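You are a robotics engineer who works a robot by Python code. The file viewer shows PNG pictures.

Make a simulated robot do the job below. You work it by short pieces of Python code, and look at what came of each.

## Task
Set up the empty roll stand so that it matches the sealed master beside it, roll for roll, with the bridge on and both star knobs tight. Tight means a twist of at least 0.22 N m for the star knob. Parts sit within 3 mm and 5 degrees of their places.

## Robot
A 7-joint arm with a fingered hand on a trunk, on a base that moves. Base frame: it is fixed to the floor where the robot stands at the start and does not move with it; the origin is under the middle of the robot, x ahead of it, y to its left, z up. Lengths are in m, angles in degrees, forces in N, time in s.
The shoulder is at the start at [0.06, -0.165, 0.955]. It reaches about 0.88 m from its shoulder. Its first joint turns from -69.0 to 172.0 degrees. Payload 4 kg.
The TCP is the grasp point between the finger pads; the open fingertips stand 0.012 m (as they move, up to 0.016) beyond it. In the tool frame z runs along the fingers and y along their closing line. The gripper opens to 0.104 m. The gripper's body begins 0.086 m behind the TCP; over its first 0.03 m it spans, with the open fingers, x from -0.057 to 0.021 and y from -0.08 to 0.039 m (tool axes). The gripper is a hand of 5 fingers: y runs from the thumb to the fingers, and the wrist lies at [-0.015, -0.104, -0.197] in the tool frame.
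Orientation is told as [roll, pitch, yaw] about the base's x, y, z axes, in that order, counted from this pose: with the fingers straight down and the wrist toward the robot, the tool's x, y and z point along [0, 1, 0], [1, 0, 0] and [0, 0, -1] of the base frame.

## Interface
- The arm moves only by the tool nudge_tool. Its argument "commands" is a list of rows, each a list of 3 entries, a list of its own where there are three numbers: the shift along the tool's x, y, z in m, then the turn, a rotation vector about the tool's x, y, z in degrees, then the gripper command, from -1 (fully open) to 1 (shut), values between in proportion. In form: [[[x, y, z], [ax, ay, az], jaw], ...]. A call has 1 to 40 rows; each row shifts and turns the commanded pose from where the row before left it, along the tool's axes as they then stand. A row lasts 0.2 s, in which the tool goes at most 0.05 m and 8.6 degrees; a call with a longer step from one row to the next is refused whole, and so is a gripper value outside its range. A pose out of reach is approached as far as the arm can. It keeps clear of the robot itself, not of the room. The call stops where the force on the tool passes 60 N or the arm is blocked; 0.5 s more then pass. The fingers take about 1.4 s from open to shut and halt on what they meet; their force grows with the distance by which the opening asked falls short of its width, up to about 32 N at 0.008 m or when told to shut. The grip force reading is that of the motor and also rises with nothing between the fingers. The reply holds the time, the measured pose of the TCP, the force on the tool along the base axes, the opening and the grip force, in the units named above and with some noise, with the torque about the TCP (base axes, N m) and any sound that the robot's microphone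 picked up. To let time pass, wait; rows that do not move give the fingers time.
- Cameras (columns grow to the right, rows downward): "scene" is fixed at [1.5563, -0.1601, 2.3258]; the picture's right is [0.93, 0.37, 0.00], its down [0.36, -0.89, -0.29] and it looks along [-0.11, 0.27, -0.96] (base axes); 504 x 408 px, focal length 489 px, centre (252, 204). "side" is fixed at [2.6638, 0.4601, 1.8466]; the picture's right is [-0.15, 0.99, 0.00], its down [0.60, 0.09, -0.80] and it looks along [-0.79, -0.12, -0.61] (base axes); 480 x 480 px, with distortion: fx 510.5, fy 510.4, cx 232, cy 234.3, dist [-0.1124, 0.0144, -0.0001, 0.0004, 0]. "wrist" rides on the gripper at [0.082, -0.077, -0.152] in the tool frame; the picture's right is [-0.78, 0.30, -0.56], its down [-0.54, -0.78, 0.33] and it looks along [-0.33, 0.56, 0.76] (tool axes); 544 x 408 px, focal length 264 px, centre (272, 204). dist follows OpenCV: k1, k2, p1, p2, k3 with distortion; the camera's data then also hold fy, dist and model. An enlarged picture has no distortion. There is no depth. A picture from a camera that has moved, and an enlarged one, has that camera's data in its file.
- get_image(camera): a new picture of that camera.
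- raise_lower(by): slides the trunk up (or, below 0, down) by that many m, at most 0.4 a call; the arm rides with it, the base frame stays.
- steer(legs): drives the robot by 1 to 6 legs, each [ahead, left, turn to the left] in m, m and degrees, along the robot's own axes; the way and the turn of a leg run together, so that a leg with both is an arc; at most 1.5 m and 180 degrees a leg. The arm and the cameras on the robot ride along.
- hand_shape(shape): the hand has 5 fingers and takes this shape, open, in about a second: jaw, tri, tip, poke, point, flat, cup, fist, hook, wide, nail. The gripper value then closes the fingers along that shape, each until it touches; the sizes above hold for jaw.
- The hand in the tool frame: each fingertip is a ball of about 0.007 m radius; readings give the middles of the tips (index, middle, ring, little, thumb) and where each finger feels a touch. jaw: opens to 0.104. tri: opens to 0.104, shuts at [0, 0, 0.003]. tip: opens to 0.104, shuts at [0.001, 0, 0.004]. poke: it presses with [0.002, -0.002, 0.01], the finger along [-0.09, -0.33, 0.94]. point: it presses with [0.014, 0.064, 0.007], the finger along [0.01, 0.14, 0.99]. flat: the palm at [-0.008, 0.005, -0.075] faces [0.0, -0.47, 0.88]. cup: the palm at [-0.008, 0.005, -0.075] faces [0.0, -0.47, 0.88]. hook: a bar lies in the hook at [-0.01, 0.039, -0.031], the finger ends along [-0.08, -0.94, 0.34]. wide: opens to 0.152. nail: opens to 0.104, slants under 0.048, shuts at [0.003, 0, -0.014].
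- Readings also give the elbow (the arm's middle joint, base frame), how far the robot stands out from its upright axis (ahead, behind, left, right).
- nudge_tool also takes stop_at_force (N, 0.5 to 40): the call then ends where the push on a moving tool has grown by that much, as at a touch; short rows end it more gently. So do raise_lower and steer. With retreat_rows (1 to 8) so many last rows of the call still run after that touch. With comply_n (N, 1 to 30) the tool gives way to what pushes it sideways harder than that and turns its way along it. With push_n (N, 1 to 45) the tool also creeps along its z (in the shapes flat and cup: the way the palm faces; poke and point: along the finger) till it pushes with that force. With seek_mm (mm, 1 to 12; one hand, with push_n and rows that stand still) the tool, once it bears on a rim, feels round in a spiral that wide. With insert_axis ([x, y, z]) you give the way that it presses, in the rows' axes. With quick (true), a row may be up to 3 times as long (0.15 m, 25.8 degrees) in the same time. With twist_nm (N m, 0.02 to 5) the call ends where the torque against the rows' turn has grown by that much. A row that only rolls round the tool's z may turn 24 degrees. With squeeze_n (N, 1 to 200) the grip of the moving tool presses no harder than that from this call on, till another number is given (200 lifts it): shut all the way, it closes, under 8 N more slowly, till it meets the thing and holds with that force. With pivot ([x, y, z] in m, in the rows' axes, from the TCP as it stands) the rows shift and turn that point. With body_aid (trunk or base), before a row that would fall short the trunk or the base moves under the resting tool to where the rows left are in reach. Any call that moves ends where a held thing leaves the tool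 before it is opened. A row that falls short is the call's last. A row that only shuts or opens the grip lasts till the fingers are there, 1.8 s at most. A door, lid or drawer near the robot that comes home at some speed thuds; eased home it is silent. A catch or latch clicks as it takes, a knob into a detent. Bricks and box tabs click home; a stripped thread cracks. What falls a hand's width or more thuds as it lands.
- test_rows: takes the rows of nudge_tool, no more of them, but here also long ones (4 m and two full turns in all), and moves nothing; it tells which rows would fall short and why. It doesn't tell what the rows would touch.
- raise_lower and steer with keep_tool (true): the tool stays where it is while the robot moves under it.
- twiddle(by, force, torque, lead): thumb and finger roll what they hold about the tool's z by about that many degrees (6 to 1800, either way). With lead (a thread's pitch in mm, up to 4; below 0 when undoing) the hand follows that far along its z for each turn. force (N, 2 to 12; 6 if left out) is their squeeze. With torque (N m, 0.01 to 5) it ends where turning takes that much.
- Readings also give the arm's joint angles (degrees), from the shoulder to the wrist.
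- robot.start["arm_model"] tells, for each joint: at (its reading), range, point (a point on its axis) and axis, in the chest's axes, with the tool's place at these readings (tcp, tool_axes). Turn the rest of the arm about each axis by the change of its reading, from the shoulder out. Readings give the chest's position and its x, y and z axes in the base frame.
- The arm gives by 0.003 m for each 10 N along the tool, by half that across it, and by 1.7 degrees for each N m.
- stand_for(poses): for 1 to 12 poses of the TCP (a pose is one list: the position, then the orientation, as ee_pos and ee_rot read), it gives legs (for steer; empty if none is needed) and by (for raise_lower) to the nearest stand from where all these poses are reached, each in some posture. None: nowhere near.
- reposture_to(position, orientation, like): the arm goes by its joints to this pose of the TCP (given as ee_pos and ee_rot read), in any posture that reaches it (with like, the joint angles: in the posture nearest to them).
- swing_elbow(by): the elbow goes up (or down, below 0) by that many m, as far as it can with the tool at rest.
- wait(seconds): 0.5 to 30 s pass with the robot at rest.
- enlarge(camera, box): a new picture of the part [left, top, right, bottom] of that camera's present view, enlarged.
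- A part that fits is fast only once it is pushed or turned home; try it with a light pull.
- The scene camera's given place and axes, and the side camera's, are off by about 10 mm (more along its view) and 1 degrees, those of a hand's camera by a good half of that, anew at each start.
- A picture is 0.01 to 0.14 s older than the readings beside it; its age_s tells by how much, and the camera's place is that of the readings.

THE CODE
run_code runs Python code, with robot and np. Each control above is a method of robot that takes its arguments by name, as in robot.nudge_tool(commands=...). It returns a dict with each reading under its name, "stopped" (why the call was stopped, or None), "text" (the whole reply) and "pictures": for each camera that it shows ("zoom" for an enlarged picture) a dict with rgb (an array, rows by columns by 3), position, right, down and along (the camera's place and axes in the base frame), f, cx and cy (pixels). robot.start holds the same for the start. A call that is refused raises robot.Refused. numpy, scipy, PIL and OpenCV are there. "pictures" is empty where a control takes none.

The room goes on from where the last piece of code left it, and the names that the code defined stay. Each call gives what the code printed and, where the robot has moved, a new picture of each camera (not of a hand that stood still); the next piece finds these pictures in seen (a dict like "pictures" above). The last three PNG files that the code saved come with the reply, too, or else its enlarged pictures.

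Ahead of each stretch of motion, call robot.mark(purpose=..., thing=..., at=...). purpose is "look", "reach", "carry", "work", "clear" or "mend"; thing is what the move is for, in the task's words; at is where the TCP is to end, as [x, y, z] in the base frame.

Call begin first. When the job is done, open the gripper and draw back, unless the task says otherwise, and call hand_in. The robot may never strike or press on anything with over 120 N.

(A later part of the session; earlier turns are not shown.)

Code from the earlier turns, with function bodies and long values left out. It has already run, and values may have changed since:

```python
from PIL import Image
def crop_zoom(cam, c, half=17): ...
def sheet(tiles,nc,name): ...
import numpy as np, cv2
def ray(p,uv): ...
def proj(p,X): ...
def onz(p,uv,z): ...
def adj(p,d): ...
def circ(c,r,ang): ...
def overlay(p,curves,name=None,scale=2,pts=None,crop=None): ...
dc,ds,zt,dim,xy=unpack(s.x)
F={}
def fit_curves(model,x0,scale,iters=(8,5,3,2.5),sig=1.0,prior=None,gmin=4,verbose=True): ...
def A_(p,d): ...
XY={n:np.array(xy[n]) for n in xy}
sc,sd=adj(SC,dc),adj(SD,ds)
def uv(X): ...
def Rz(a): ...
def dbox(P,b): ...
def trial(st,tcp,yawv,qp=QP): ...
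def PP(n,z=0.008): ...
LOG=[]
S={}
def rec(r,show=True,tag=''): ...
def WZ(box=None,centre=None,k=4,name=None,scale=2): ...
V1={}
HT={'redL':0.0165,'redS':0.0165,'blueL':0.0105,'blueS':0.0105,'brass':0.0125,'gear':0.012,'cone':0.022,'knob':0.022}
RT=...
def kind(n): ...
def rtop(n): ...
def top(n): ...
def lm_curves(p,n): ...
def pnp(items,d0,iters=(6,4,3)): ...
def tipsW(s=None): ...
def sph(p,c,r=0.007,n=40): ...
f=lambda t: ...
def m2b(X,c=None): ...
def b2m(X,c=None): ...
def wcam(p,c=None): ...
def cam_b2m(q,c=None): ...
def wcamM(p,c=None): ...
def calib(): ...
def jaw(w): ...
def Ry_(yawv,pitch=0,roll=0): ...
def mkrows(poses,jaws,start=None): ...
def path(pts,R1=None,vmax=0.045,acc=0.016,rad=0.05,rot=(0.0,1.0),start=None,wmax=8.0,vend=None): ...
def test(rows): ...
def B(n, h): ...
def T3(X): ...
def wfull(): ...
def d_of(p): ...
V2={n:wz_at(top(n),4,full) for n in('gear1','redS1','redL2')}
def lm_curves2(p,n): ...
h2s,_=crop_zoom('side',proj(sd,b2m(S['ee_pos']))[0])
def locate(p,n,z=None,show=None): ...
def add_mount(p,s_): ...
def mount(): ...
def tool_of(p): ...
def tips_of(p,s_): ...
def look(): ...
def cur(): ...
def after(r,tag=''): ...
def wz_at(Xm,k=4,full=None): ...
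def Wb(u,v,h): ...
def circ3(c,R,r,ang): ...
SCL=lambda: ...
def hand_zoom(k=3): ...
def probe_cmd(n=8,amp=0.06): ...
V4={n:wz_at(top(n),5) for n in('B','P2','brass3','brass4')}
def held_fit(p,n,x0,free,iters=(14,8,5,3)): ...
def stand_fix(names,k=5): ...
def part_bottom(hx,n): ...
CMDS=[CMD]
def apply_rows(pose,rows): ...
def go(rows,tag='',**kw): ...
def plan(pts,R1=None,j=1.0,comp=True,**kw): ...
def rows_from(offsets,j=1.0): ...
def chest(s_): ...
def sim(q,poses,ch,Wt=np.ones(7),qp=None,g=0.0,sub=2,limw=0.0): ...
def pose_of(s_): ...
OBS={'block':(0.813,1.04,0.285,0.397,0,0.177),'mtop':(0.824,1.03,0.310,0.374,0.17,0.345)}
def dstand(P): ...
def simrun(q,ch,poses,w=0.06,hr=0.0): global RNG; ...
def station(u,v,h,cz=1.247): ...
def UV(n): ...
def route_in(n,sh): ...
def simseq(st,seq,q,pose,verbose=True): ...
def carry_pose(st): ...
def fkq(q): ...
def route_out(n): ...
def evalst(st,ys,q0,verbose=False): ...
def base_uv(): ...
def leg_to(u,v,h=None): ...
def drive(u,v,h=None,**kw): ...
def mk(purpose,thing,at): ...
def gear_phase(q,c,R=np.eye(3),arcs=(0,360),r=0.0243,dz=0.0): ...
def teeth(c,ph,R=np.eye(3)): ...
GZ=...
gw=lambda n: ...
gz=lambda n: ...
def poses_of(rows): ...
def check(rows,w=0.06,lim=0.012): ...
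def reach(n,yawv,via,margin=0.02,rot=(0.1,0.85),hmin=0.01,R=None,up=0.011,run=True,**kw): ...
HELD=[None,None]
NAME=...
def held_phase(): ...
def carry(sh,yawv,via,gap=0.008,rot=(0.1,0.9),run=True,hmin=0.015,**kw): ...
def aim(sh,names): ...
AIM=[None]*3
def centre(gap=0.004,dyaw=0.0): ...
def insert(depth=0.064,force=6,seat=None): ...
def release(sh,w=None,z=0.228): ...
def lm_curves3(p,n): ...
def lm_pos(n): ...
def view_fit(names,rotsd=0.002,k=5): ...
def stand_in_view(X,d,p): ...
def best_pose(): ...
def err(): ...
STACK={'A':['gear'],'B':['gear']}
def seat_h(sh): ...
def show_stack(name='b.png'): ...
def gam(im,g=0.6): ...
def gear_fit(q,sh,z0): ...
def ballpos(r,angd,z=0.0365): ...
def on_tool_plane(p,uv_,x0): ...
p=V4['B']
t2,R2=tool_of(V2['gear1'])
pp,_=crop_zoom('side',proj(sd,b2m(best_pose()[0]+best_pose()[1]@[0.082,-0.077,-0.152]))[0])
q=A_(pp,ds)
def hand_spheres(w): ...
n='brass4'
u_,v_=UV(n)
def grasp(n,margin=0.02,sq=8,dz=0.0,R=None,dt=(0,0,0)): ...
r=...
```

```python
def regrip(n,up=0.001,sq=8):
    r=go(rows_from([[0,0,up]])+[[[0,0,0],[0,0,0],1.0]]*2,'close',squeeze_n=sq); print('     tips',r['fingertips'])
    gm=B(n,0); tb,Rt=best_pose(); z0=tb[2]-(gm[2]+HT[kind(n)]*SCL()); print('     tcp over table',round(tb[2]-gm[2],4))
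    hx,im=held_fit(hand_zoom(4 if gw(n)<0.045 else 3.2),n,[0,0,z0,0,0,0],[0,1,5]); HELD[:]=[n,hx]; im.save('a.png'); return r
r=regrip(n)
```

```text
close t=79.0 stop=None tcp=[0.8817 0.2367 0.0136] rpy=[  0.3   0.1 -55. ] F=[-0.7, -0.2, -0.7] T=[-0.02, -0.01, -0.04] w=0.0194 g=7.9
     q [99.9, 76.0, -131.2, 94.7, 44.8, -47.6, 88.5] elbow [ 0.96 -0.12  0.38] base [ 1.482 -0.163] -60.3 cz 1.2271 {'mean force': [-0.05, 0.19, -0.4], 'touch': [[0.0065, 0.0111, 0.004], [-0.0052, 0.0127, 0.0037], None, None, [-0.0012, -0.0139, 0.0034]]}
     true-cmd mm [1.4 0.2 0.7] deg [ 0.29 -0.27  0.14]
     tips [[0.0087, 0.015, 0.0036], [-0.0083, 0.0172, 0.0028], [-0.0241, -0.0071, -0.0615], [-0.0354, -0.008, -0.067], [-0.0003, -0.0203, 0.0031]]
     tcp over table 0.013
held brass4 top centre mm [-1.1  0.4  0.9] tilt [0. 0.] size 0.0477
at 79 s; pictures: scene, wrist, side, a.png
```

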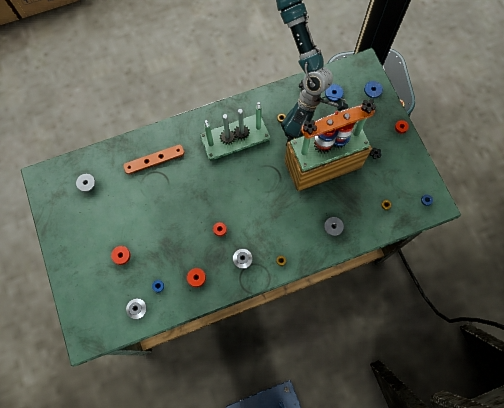

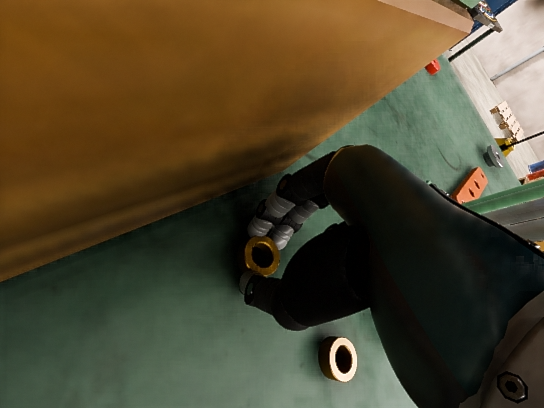

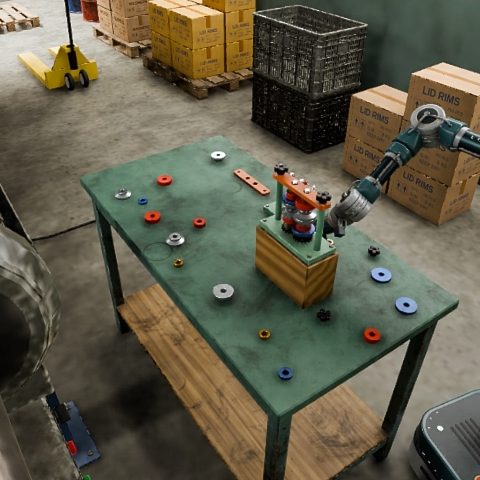

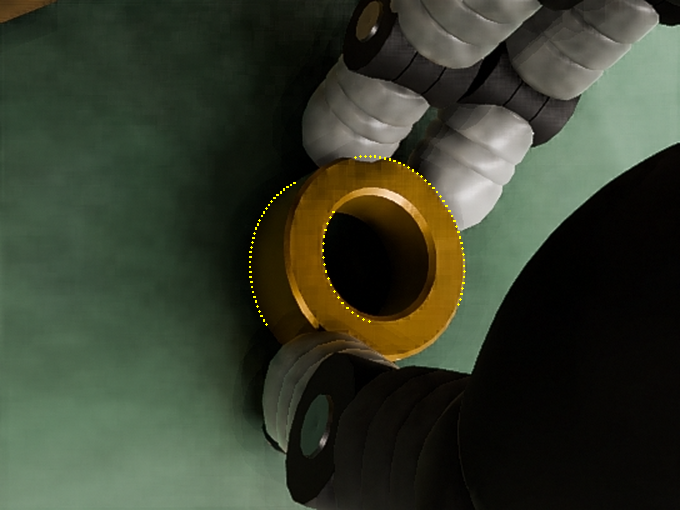

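```python
HELD[1][2]=0.0003
def visible(names):
    q=wcamM(S['full']); o=[]
    for n in names:
        u=proj(q,lm_pos(n))[0]
        if 12<u[0]<262 and 12<u[1]<396 and not(u[0]>215 and 185<u[1]<350): o.append(n)
    return o
def aim(sh,names):
    n,hx=HELD; pz=hand_zoom(4 if gw(n)<0.045 else 3.2)
    hx2,im1=held_fit(pz,n,hx,[0,1,3,4,5]); names=visible(names); print(names); d,p,ims=view_fit(names); shaft=stand_in_view(F[sh],d,p)
    pb,Rp=part_bottom(hx2,n); dd=shaft-pb; print('shaft top - part bottom mm',(dd*1000).round(1),'axis tilt deg',np.degrees(Rp[:2,2]).round(1))
    aa=np.linspace(0,6.28,50); im3=overlay(wcam(pz),[circ(shaft,0.0058,aa),circ(pb,0.008,aa)],scale=1.25)
    AIM[:]=[dd,shaft,hx2]; Sx=Image.new('RGB',(1360,510+226)); Sx.paste(im1,(0,0)); Sx.paste(im3,(680,0))
    for i,im in enumerate(ims[:6]): Sx.paste(im.resize((226,226)),(226*i,510))
    Sx.save('a.png'); return dd
def centre(gap=0.004,dyaw=0.0):
    d,shaft,hx2=AIM; n=HELD[0]; t,R=cur(); pb,_=part_bottom(hx2,n); c,Rc=CMDS[0]
    dt=shaft+[0,0,gap]-Rz(dyaw)@(pb-t)-t
    ps=path([c+dt],Rz(dyaw)@Rc,start=CMDS[0],vmax=0.004,acc=0.004,wmax=6)
    return go(mkrows(ps,[1.0]*len(ps),start=CMDS[0]),'centre')
r=carry('A',-128,[Wb(0.886,0.222,0.06),Wb(0.91,0.14,0.16),Wb(0.86,0.12,0.235)],rot=(0.3,0.92),hmin=0.005,vmax=0.04)
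if r: aim('A',['P1','botP1','bh3','bh2','bh1','bh0','redS1','botP2'])
```

```text
sim [ 104.   64. -116.   42.   67.  -87.   94.] [ 0.97 -0.04  0.41] {'armM': 0.09, 'armS': 0.139, 'handM': 0.012, 'handS': 0.014, 'err': 0.0, 'tab': 0.18, 'dq': 14.551}
17 rows: every row is in reach
carry t=83.4 stop=None tcp=[0.6688 0.151  0.192 ] rpy=[  -0.2   -0.2 -127.9] F=[0.4, 0.3, -0.8] T=[0.01, -0.02, 0.0] w=0.0186 g=8.2
     q [98.3, 65.2, -105.9, 43.4, 61.2, -89.1, 94.2] elbow [ 0.97 -0.05  0.41] base [ 1.482 -0.163] -60.3 cz 1.2362 {'touch': [[0.0066, 0.0121, 0.0046], [-0.0059, 0.0118, 0.0041], None, None, [0.0005, -0.0139, 0.0028]]}
     true-cmd mm [-0.2  0.5 -1.3] deg [0.15 0.11 0.11]
held brass4 top centre mm [-0.1  0.6  0.3] tilt [ 3.2 -2.3] size 0.0367
['P1', 'botP1', 'bh3', 'bh2', 'bh1', 'bh0', 'botP2']
fit med res 0.4 n 241 / 280
3dof [-0.4  1.  -0.3] 6dof [-0.1  0.1 -0.5] [ 0.15  0.06 -0.07]
shaft top - part bottom mm [-0.6  0.1 -7.2] axis tilt deg [2.8 2.7]
at 83 s; pictures: scene, wrist, side, a.png
```

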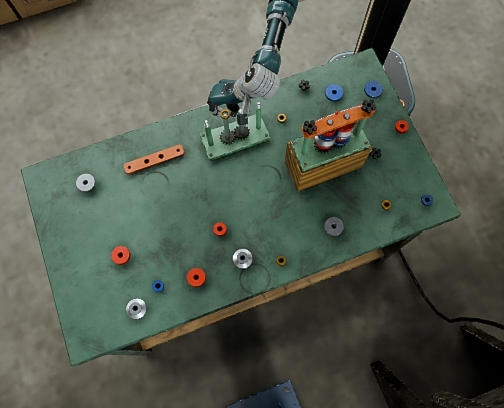

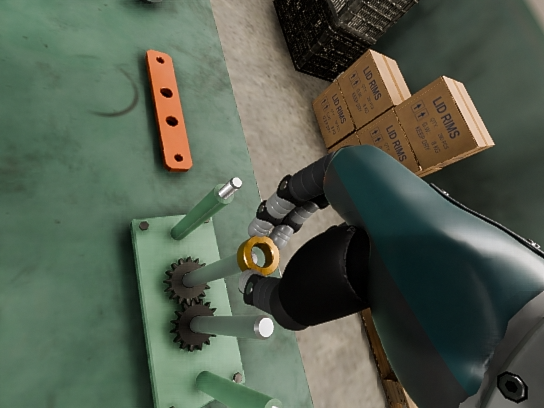

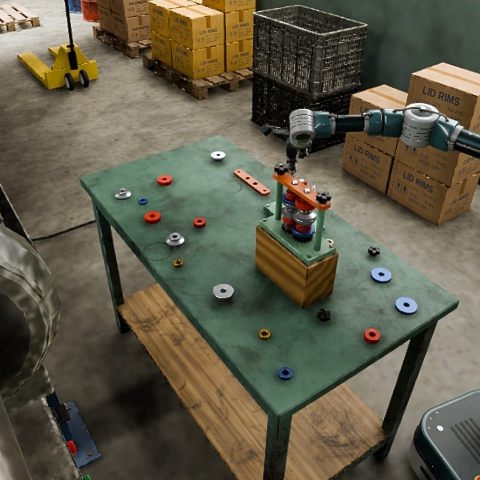

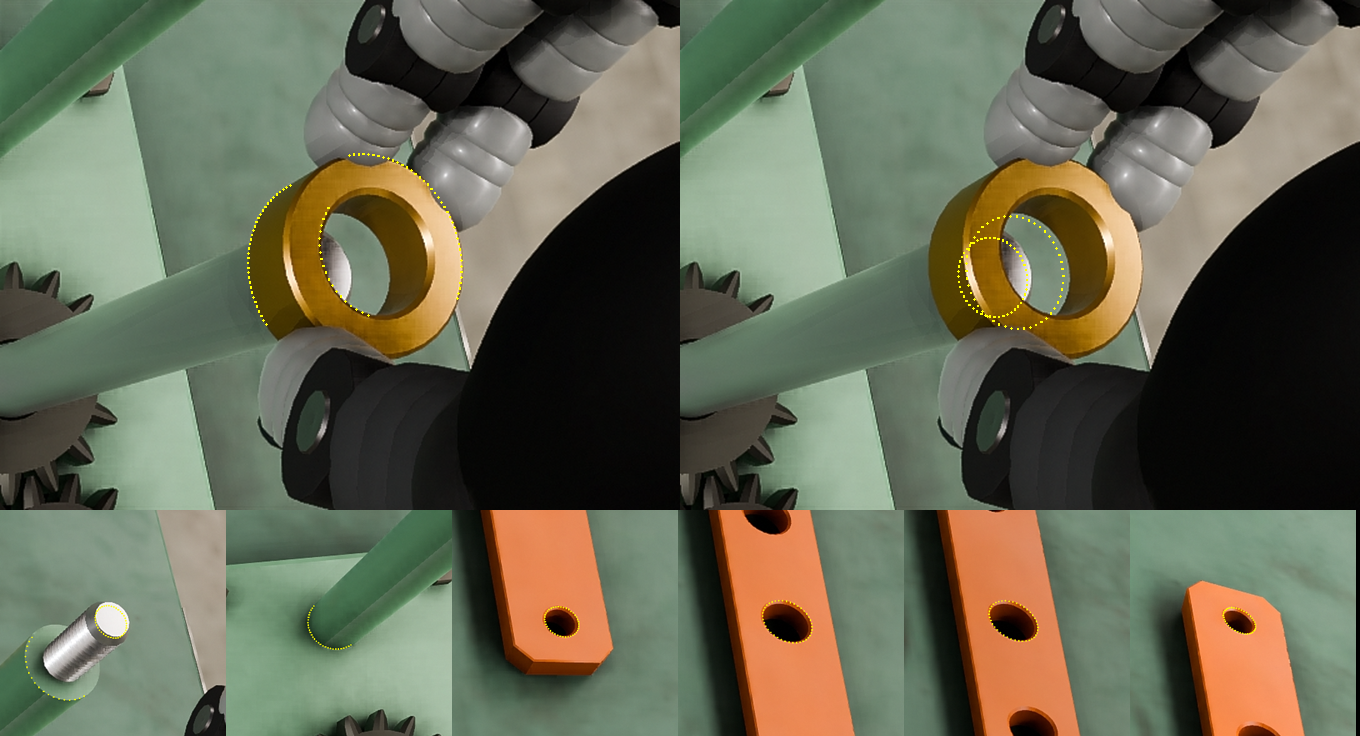

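```python
def put(sh,t,depth=0.063,w=None,z=0.228):
    r=insert(depth,seat=seat_h(sh)*SCL()+0.0015)
    if r['stopped']: 
        Image.fromarray(hand_zoom(2.5)['rgb']).resize((1088,816)).save('b.png'); return False
    Image.fromarray(hand_zoom(2.5)['rgb']).save('c.png')
    release(sh,w,z); STACK[sh].append(t); show_stack(); return True
put('A','brass')
```

```text
insert t=87.6 stop=None tcp=[0.6708 0.1486 0.1094] rpy=[  -0.3   -0.  -127.9] F=[-0.4, -0.4, 0.8] T=[0.01, 0.06, 0.02] w=0.0194 g=8.3
     q [86.8, 63.8, -104.0, 41.0, 64.2, -81.3, 98.5] elbow [ 0.97 -0.04  0.38] base [ 1.482 -0.163] -60.3 cz 1.2362 {'touch': [[0.0068, 0.0106, 0.0042], [-0.0057, 0.0123, 0.0038], None, None, [0.0003, -0.0142, 0.0023]]}
     true-cmd mm [0.9 1.9 0.8] deg [0.2  0.03 0.09]
release t=90.4 stop=None tcp=[0.6703 0.1484 0.2316] rpy=[  -0.2   -0.2 -127.9] F=[0.5, -0.1, -0.2] T=[-0.01, -0.03, -0.03] w=0.0379 g=0.0
     q [100.2, 65.6, -100.8, 43.6, 56.7, -93.4, 91.1] elbow [ 0.97 -0.05  0.42] base [ 1.482 -0.163] -60.3 cz 1.2437 
     true-cmd mm [0.  1.3 1.1] deg [0.16 0.09 0.14]
at 90 s; pictures: scene, wrist, side, c.png, b.png
```

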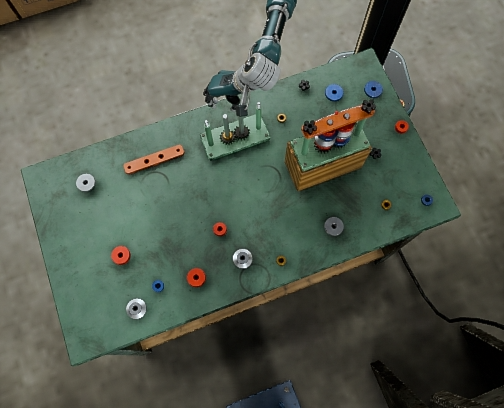

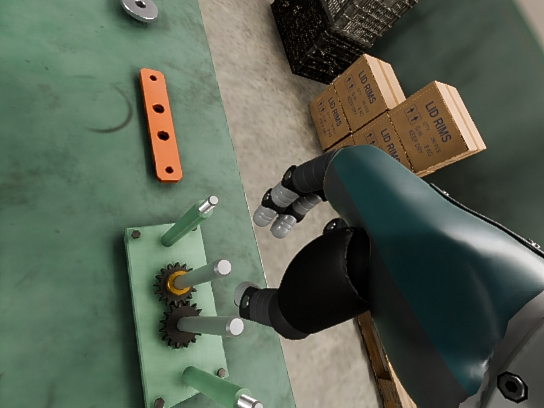

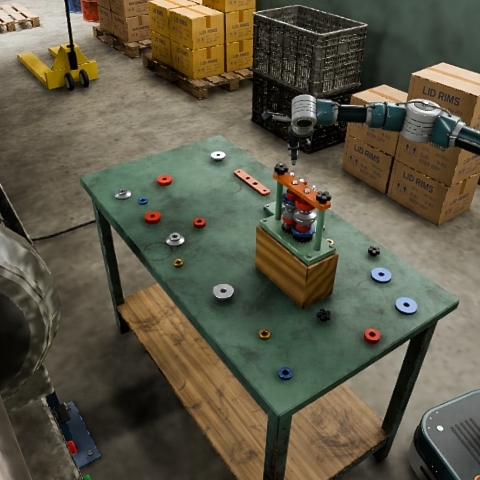

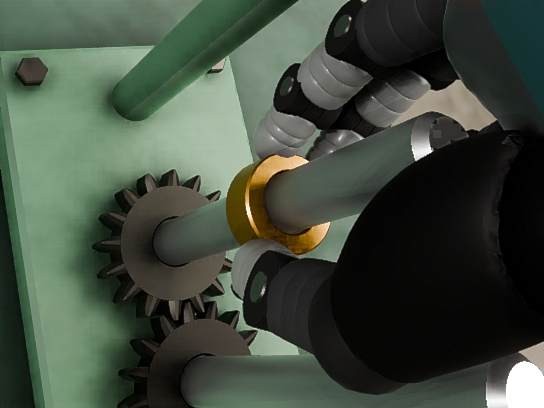

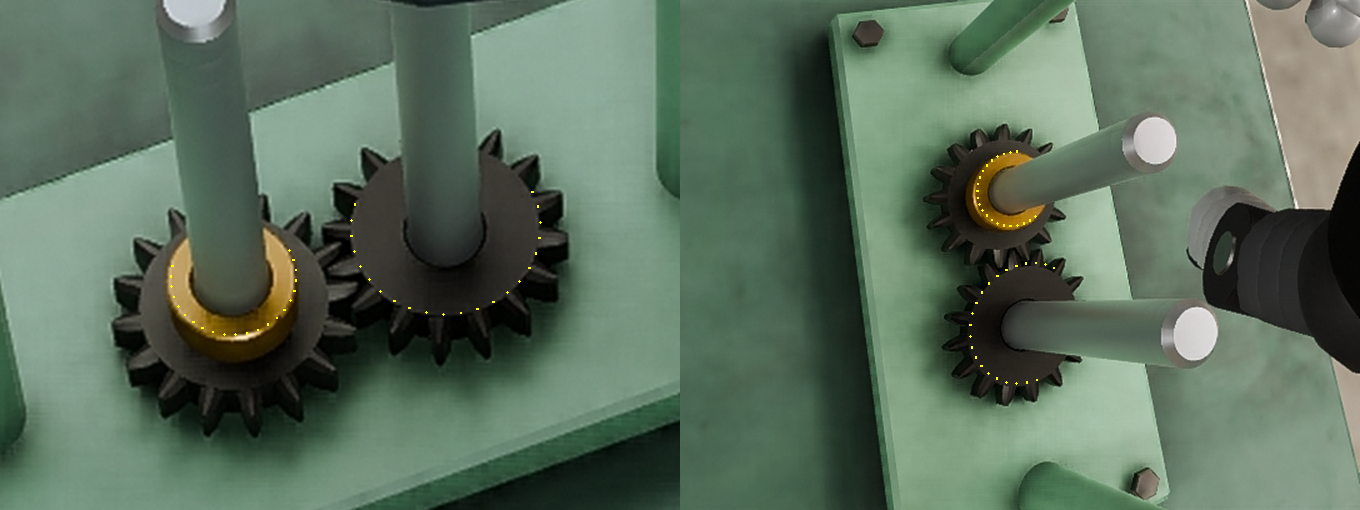

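```python
GZ.update(brass=0.0128,blueS=0.0122,blueL=0.0122,redS=0.014,redL=0.014)
def grasp(n,margin=0.02,sq=8,dz=0.0,R=None,dt=(0,0,0)):
    t,Rt=cur(); tb=best_pose()[0]; gp=locate(wz_at(top(n),4),n); gm=B(n,0)
    g=0.5*(gp+(tb-t))+0.5*gm; g[2]=gm[2]; tgt=g+[0,0,gz(n)+dz]+Rt@np.array(dt)
    rows=plan([tgt],R,j=jaw(gw(n)+margin),vmax=0.008,acc=0.006)+[[[0,0,0],[0,0,0],1.0]]*2
    r=go(rows,'grasp',squeeze_n=sq); print('     tips',r['fingertips'])
    tb,Rt=best_pose(); z0=tb[2]-(gm[2]+HT[kind(n)]*SCL()); print('     tcp over table',round(tb[2]-gm[2],4))
    hx,im=held_fit(hand_zoom(4 if gw(n)<0.045 else 3.2),n,[0,0,z0,0,0,0],[0,1,5]); HELD[:]=[n,hx]; im.save('a.png'); return r
n='brass2'
r=reach(n,-42,[Wb(0.88,0.14,0.235),Wb(1.17,0.17,0.21),Wb(1.175,0.49,0.16),B(n,0.09)],margin=0.018,rot=(0.15,0.8),hmin=0.02)
if r: grasp(n,margin=0.018,R=Ry_(-42))
```

```text
sim [  85.   21. -124.   40.   78.  -42.   68.] [1.13 0.16 0.36] {'armM': 0.038, 'armS': 0.205, 'handM': 0.052, 'handS': 0.043, 'err': 0.006, 'tab': 0.182, 'dq': 21.032}
25 rows: every row is in reach
reach t=96.4 stop=None tcp=[1.0584 0.5391 0.0238] rpy=[ -0.    0.3 -42.1] F=[-0.9, -0.4, -0.3] T=[0.02, -0.02, 0.0] w=0.0428 g=0.0
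     q [82.4, 23.6, -112.5, 42.6, 67.7, -46.9, 67.6] elbow [1.11 0.15 0.34] base [ 1.482 -0.163] -60.3 cz 1.2415 
     true-cmd mm [-0.4  2.3 -0.2] deg [0.3  0.07 0.02]
locate brass2 diff mm [ 1.3 -0.1]
grasp t=98.6 stop=None tcp=[1.0577 0.5413 0.0147] rpy=[  0.2  -0.1 -41.9] F=[0.3, 0.3, 0.2] T=[0.04, 0.03, -0.02] w=0.0191 g=7.9
     q [81.0, 22.6, -112.2, 40.3, 67.5, -45.7, 67.2] elbow [1.12 0.15 0.34] base [ 1.482 -0.163] -60.3 cz 1.2415 {'mean force': [0.33, -0.38, 0.33], 'touch': [[0.0051, 0.0109, 0.004], [-0.0061, 0.0117, 0.0038], None, None, [0.0013, -0.0131, 0.0038]]}
     true-cmd mm [0.2 2.2 1.6] deg [ 0.26 -0.12  0.14]
     tips [[0.009, 0.0149, 0.0036], [-0.008, 0.0175, 0.0043], [-0.0254, -0.0069, -0.0585], [-0.0367, -0.0079, -0.0653], [0.001, -0.0191, 0.0035]]
     tcp over table 0.0146
held brass2 top centre mm [-1.2 -0.1  2.5] tilt [0. 0.] size 0.0405
at 99 s; pictures: scene, wrist, side, a.png
```

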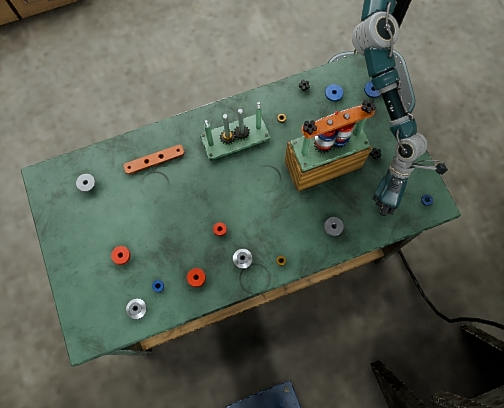

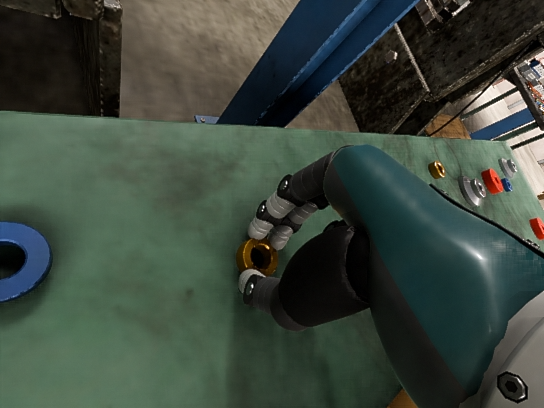

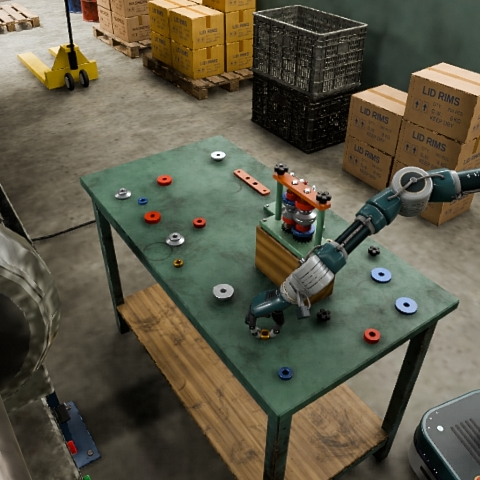

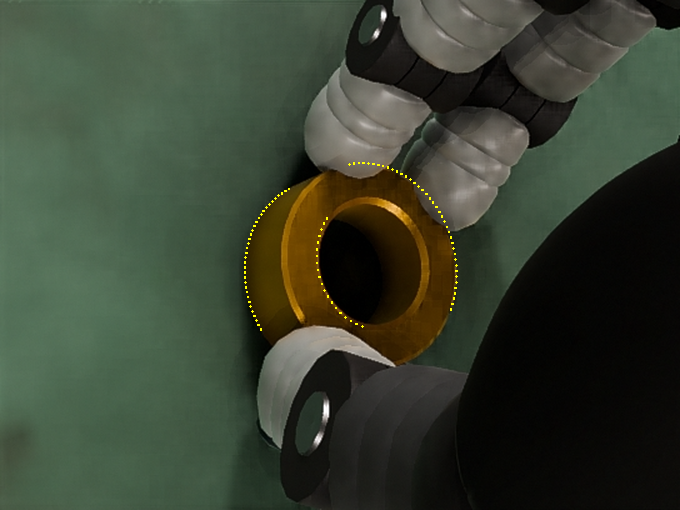

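```python
def regrip2(n,down,sq=8):
    w=gw(n)+0.004
    rows=[[[0,0,0],[0,0,0],jaw(w)]]+rows_from([[0,0,-down]],j=jaw(w))+[[[0,0,0],[0,0,0],1.0]]*2
    r=go(rows,'regrip',squeeze_n=sq); print('     tips',r['fingertips'])
    gm=B(n,0); tb,Rt=best_pose(); z0=tb[2]-(gm[2]+HT[kind(n)]*SCL()); print('     tcp over table',round(tb[2]-gm[2],4))
    hx,im=held_fit(hand_zoom(4 if gw(n)<0.045 else 3.2),n,[0,0,z0,0,0,0],[0,1,5]); HELD[:]=[n,hx]; im.save('a.png'); return r
mk('mend',NAME[n],B(n,0.0125))
r=regrip2(n,0.0023)
```

```text
regrip t=101.0 stop=None tcp=[1.0564 0.5409 0.0107] rpy=[  0.2  -0.1 -42. ] F=[0.2, 0.1, 1.1] T=[-0.02, 0.0, 0.01] w=0.0221 g=6.6
     q [80.7, 22.5, -112.1, 39.9, 67.5, -45.4, 67.1] elbow [1.12 0.15 0.34] base [ 1.482 -0.163] -60.3 cz 1.2415 {'mean force': [-0.06, -0.27, 0.24], 'touch': [[0.0063, 0.0119, 0.0039], [-0.0056, 0.0117, 0.0041], None, None, [0.0, -0.0131, 0.0034]]}
     true-cmd mm [-0.6  1.6  0.6] deg [ 0.25 -0.12  0.09]
     tips [[0.0088, 0.0171, 0.0036], [-0.0089, 0.0162, 0.0038], [-0.0248, -0.0073, -0.0603], [-0.0367, -0.0079, -0.0653], [0.0002, -0.0187, 0.003]]
     tcp over table 0.0113
held brass2 top centre mm [-0.3  0.  -0.9] tilt [0. 0.] size 0.0349
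at 101 s; pictures: scene, wrist, side, a.png
```

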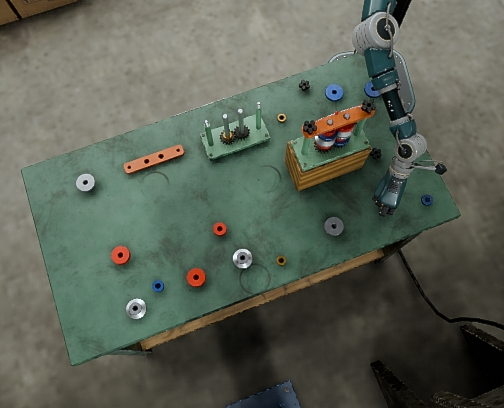

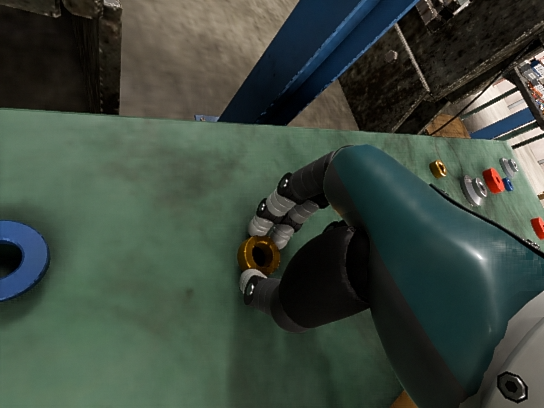

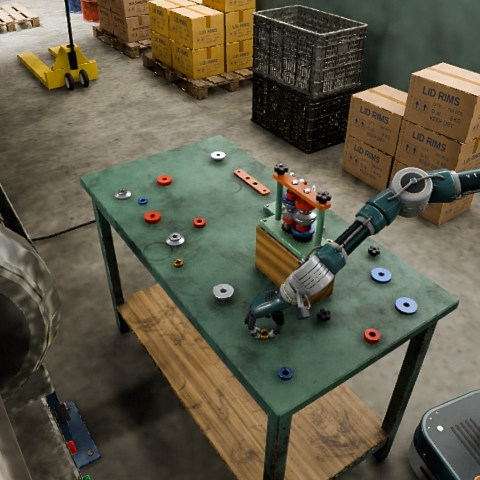

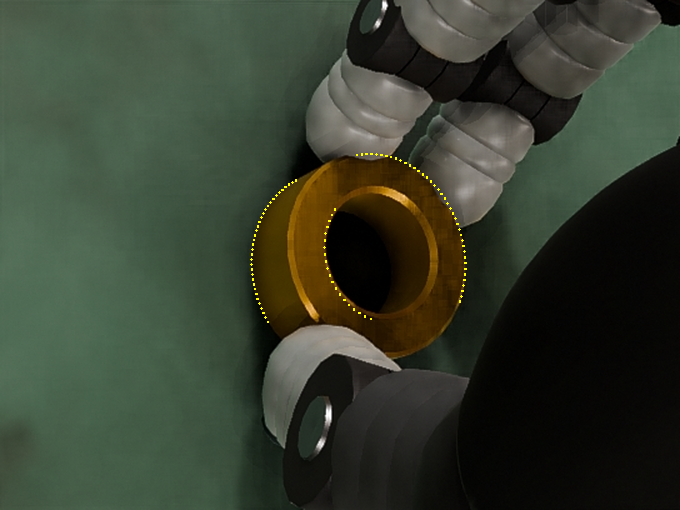

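```python
HELD[1][2]=-0.0002; RT['brass']=0.0140; HELD[1][5]=0.005
r=carry('B',-145,[B(n,0.09),Wb(1.175,0.49,0.16),Wb(1.17,0.16,0.21),Wb(0.88,0.135,0.235)],rot=(0.25,0.92))
if r: aim('B',['A','P1','botP1','bh3','bh2','botP2','brass3'])
```

```text
sim [ 113.   60. -139.   47.   84.  -93.  115.] [ 0.98 -0.03  0.45] {'armM': 0.034, 'armS': 0.181, 'handM': 0.051, 'handS': 0.013, 'err': 0.018, 'tab': 0.179, 'dq': 12.662}
25 rows: every row is in reach
carry t=102.3 stop=stopped in row 5: the held thing left the tool; the commanded pose is now the measured one tcp=[1.0713 0.5364 0.0766] rpy=[  0.2  -0.1 -42. ] F=[0.2, 0.2, -0.7] T=[-0.01, -0.01, 0.0] w=0.0051 g=0.0
     q [87.9, 27.3, -111.4, 52.6, 65.1, -52.8, 71.4] elbow [1.1  0.14 0.38] base [ 1.482 -0.163] -60.3 cz 1.2439 {'stopped in row 5': 'the held thing left the tool; the commanded pose is now the measured one'}
cmd-true mm [ 0.8  0.9 -0.3] deg [-0.3  -0.07 -0.05] rms 0.84 7
     true-cmd mm [-1.1 -1.1  0.1] deg [0.32 0.1  0.09]
held brass2 top centre mm [ 1.4  1.3 -0.2] tilt [  6.7 -14.5] size -0.0784
[]
Traceback (most recent call last):
  File "code59", line 4, in <module>
    if r: aim('B',['A','P1','botP1','bh3','bh2','botP2','brass3'])
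          ~~~^^^^^^^^^^^^^^^^^^^^^^^^^^^^^^^^^^^^^^^^^^^^^^^^^^^^^
  File "code55", line 11, in aim
    hx2,im1=held_fit(pz,n,hx,[0,1,3,4,5]); names=visible(names); print(names); d,p,ims=view_fit(names); shaft=stand_in_view(F[sh],d,p)
                                                                                       ~~~~~~~~^^^^^^^
  File "code44", line 14, in view_fit
    vs={n:wz_at(lm_pos(n),k) for n in names}; p0=vs[names[0]]; d0=d_of(p0)
                                                    ~~~~~^^^
IndexError: list index out of range
at 102 s; pictures: scene, wrist, side, 283_zoom.png
```

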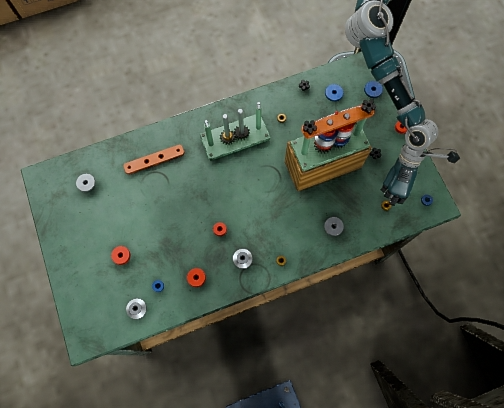

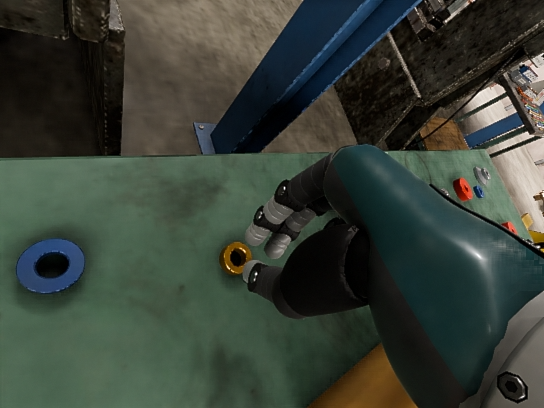

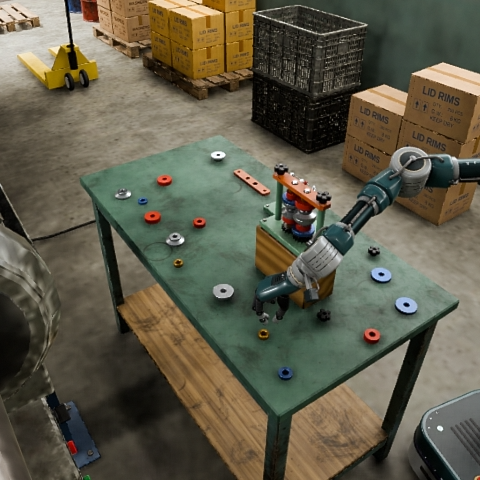

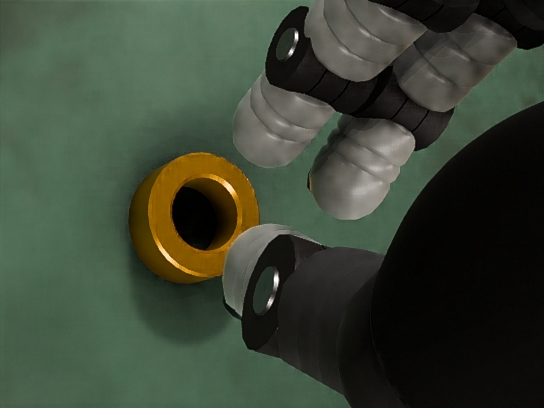

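```python
print(LOG[-1]['text'])
def refit_scene(n,show=None):
    p,_=crop_zoom('scene',proj(sc,top(n))[0]); q=A_(p,dc); ps_,_=crop_zoom('side',proj(sd,top(n))[0]); q2=A_(ps_,ds); keep=XY[n].copy()
    def model(x):
        XY[n]=x; o=[(q2,C) for C in lm_curves(q2,n)]+[(q,C) for C in lm_curves(q,n)]; XY[n]=keep; return o
    x=fit_curves(model,keep,0.001,iters=(12,7,4,3)); print('moved mm',(x-keep)*1000)
    if show:
        ims=[]
        for cam in(q,q2):
            c=proj(cam,np.r_[x,zt])[0]; ims.append(overlay(cam,[C for k,C in model(x) if k is cam],scale=3,crop=[c[0]-80,c[1]-80,c[0]+80,c[1]+80]).resize((480,480)))
        sheet(ims,2,show)
    return x
x=refit_scene('brass2','a.png'); locate(wz_at(top(n),4),n,show='b.png')
```

```text
clock: 102.3
ee_pos: [1.7777, 0.4219, 0.926]
ee_rot: [0.2, -0.1, -89.7]
wrist_force: [0.2, 0.2, -0.7]
wrist_torque: [-0.01, -0.01, 0.0]
gripper_width: 0.0051
grasp_force: 0.0
shape: tri
fingertips: [[0.0088, 0.0095, 0.0042], [-0.0089, 0.0094, 0.0048], [-0.025, -0.007, -0.0556], [-0.0362, -0.009, -0.0624], [0.0005, -0.0119, 0.0028]]
joint angles: [87.9, 27.3, -111.4, 52.6, 65.1, -52.8, 71.4]
elbow: [1.5289, 0.7308, 1.2241]
joints allow a turn about the tool's z of: [40.0, -70.0]
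trunk travel left (down, up): [-0.739, 0.171]
robot x, y, heading: [1.6112, 1.2043, -60.3]
stands out: [0.804, 0.24, 0.24, 0.382]
chest position: [1.6104, 1.1958, 1.2439]
chest axes: [[0.4948, -0.869, -0.0047], [0.869, 0.4948, 0.0028], [-0.0002, -0.0055, 1.0]]
stopped in row 5: the held thing left the tool; the commanded pose is now the measured one
fit med res 0.29 n 231 / 240
moved mm [ 0.2611 -2.1898]
locate brass2 diff mm [-0.2 -2.4]
at 102 s; pictures: a.png, b.png
```

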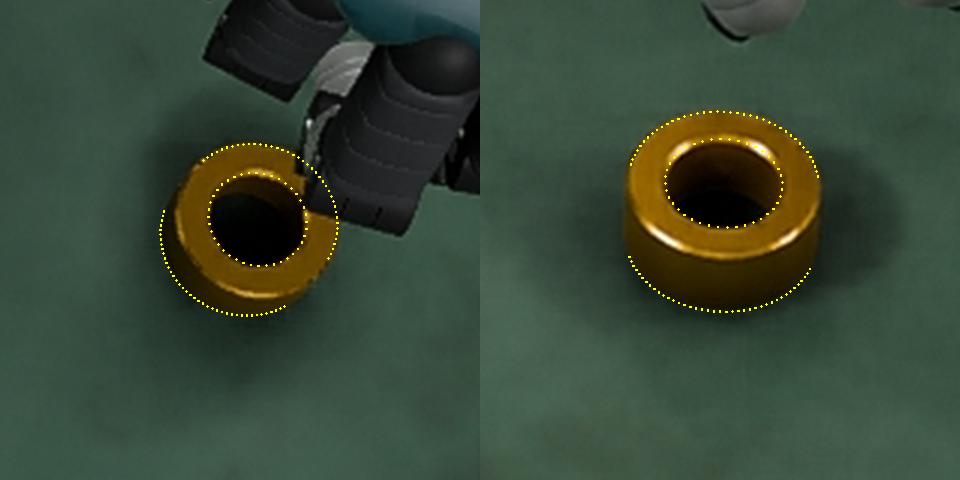

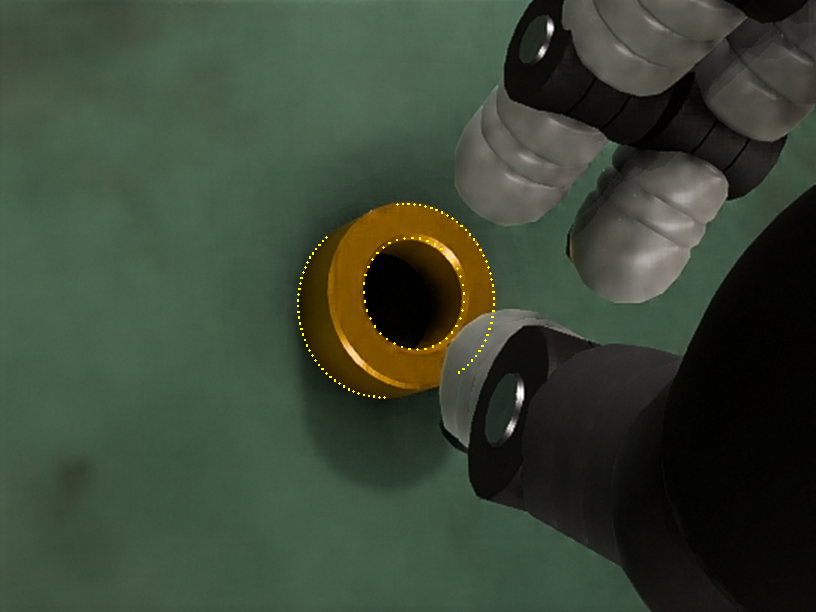

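```python
XY['brass2']=x
def settled(sq=8):
    tc=S.get('touch'); return S['grasp_force']>0.92*sq and tc is not None and all(tc[i] is not None for i in(0,1,4))
def grasp(n,margin=0.02,sq=8,dz=0.0,R=None,dt=(0,0,0),via=[]):
    t,Rt=cur(); tb=best_pose()[0]; gp=locate(wz_at(top(n),4),n); gm=B(n,0)
    g=0.5*(gp+(tb-t))+0.5*gm; g[2]=gm[2]; tgt=g+[0,0,gz(n)+dz]+Rt@np.array(dt)
    tgt[2]+=err()[0][2]*0.7-0.0006      # on a slow last bit down the tool stays about 0.8 mm high
    rows=plan(via+[tgt],R,j=jaw(gw(n)+margin),vmax=0.008 if not via else 0.02,acc=0.006)+[[[0,0,0],[0,0,0],1.0]]*3
    r=go(rows,'grasp',squeeze_n=sq)
    for k in range(2):
        if settled(sq): break
        up=0.0008 if (S['grasp_force']<3 and S['wrist_force'][2]>1.5) else 0
        r=go((rows_from([[0,0,up]]) if up else [])+[[[0,0,0],[0,0,0],1.0]]*3,'close',squeeze_n=sq)
    print('     tips',r['fingertips'])
    tb,Rt=best_pose(); z0=tb[2]-(gm[2]+HT[kind(n)]*SCL()); print('     tcp over table',round(tb[2]-gm[2],4),'settled',settled(sq))
    hx,im=held_fit(hand_zoom(4 if gw(n)<0.045 else 3.2),n,[0,0,z0,0,0,0],[0,1,5]); HELD[:]=[n,hx]; im.save('a.png'); return r
def carry(sh,yawv,via,gap=0.008,rot=(0.1,0.9),run=True,hmin=0.015,**kw):
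    n,hx=HELD; R=Ry_(yawv); bot=hx[:3]+[0,0,HT[kind(n)]*SCL()]
    extra=max(0,0.011-bot[2])
    hov=m2b(F[sh])+[0,0,gap+extra]-R@bot
    mk('carry',NAME[n],m2b(F[sh])-[0,0,0.06])
    c,Rc=CMDS[0]; lift=rows_from([[0,0,0.002],[0,0,0.006]])
    st=(c+[0,0,0.006],Rc); ps=path(via+[hov+[0,0,0.028],hov],R,start=st,rad=0.1,rot=rot,**kw)
    rows=lift+mkrows(ps,[1.0]*len(ps),start=st)
    ok,res=check(rows,gw(n))
    if run and ok and res['handM']>hmin:
        r=go(rows,'carry'); return None if r['stopped'] else r
    print('NOT RUN')
GZ.update(brass=0.0122,blueS=0.0117,blueL=0.0117)
mk('mend',NAME[n],B(n,0.0122))
rows=plan([B(n,0.045),B(n,0.0232)],Ry_(-42),j=jaw(0.045),comp=False,vmax=0.02,acc=0.008); go(rows,'back')
r=grasp(n,margin=0.018,R=Ry_(-42))
```

```text
back t=103.9 stop=None tcp=[1.0558 0.5424 0.0259] rpy=[ -0.2   0.1 -41.9] F=[-0.4, 0.3, -0.4] T=[0.03, -0.04, 0.0] w=0.0434 g=0.2
     q [81.1, 23.2, -109.6, 40.8, 66.1, -47.3, 66.0] elbow [1.12 0.14 0.34] base [ 1.482 -0.163] -60.3 cz 1.2443 
     true-cmd mm [0.  0.4 2. ] deg [0.03 0.22 0.11]
locate brass2 diff mm [ 1.2 -0.5]
grasp t=107.2 stop=None tcp=[1.0554 0.5439 0.0121] rpy=[ -0.2   0.  -41.9] F=[0.3, 0.4, 0.3] T=[0.02, 0.01, 0.0] w=0.0188 g=7.6
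     q [80.3, 21.7, -111.8, 38.2, 68.0, -45.4, 65.7] elbow [1.13 0.15 0.33] base [ 1.482 -0.163] -60.3 cz 1.243 {'mean force': [0.06, -0.08, 0.46], 'touch': [[0.0059, 0.0118, 0.0046], [-0.0072, 0.0115, 0.0033], None, None, [0.0004, -0.0141, 0.0033]]}
     true-cmd mm [ 0.2 -0.4  1.3] deg [0.03 0.41 0.21]
     tips [[0.0097, 0.0152, 0.0049], [-0.0092, 0.0156, 0.0028], [-0.0247, -0.006, -0.0641], [-0.0365, -0.0056, -0.07], [-0.0001, -0.0202, 0.0028]]
     tcp over table 0.0123 settled True
held brass2 top centre mm [-0.3 -0.3  0.1] tilt [0. 0.] size 0.0167
at 107 s; pictures: scene, wrist, side, a.png
```

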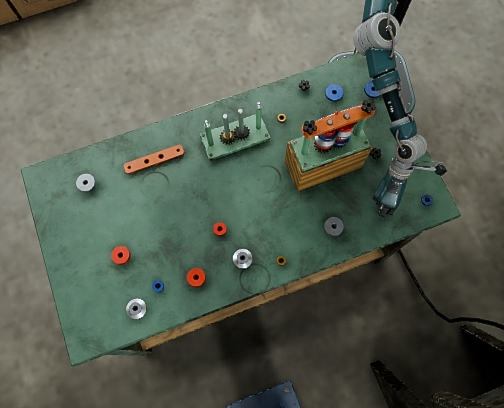

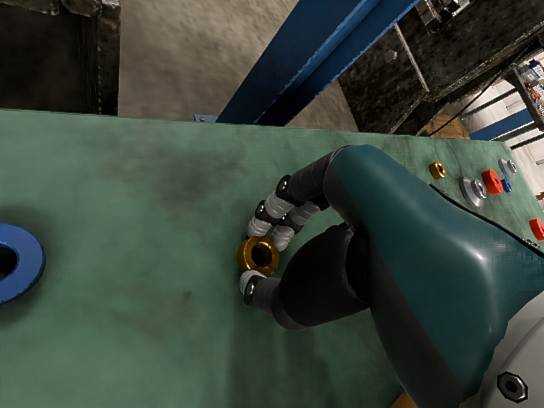

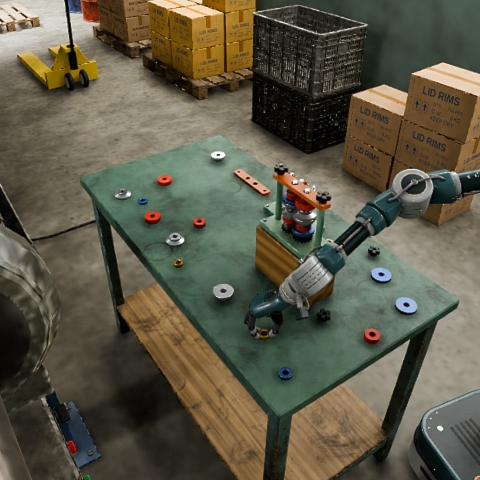

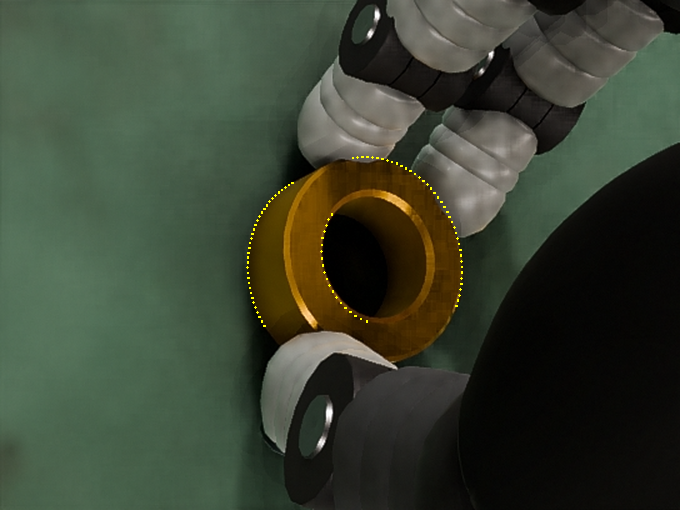

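```python
r=carry('B',-143,[B(n,0.09),Wb(1.175,0.49,0.16),Wb(1.17,0.16,0.21),Wb(0.88,0.135,0.235)],rot=(0.25,0.92))
if r: aim('B',['A','P1','botP1','bh3','bh2','botP2','brass3'])
```

```text
sim [ 113.   61. -139.   49.   83.  -92.  114.] [ 0.98 -0.03  0.46] {'armM': 0.033, 'armS': 0.181, 'handM': 0.05, 'handS': 0.013, 'err': 0.016, 'tab': 0.171, 'dq': 12.293}
27 rows: every row is in reach
carry t=113.2 stop=None tcp=[0.716  0.1476 0.194 ] rpy=[ -0.2   0.  217.1] F=[1.1, 0.5, -0.8] T=[0.0, 0.0, 0.01] w=0.0173 g=8.5
     q [106.8, 63.8, -122.7, 50.1, 73.1, -96.6, 113.9] elbow [ 0.98 -0.05  0.44] base [ 1.482 -0.163] -60.3 cz 1.2477 {'touch': [[0.0063, 0.0114, 0.0034], [-0.0078, 0.0113, 0.0041], None, None, [0.0, -0.014, 0.0026]]}
     true-cmd mm [-1.7  0.2  2. ] deg [ 0.19 -0.09  0.06]
held brass2 top centre mm [ 0.1 -0.2  0.1] tilt [ 2.5 -1.1] size 0.008
['P1', 'botP1', 'bh3', 'bh2', 'botP2', 'brass3']
fit med res 0.55 n 276 / 320
3dof [-0.7 -0.5  0.5] 6dof [-0.7 -0.2  0.6] [-0.08  0.02 -0.11]
shaft top - part bottom mm [  2.    0.2 -10. ] axis tilt deg [2.7 0.8]
at 113 s; pictures: scene, wrist, side, a.png
```

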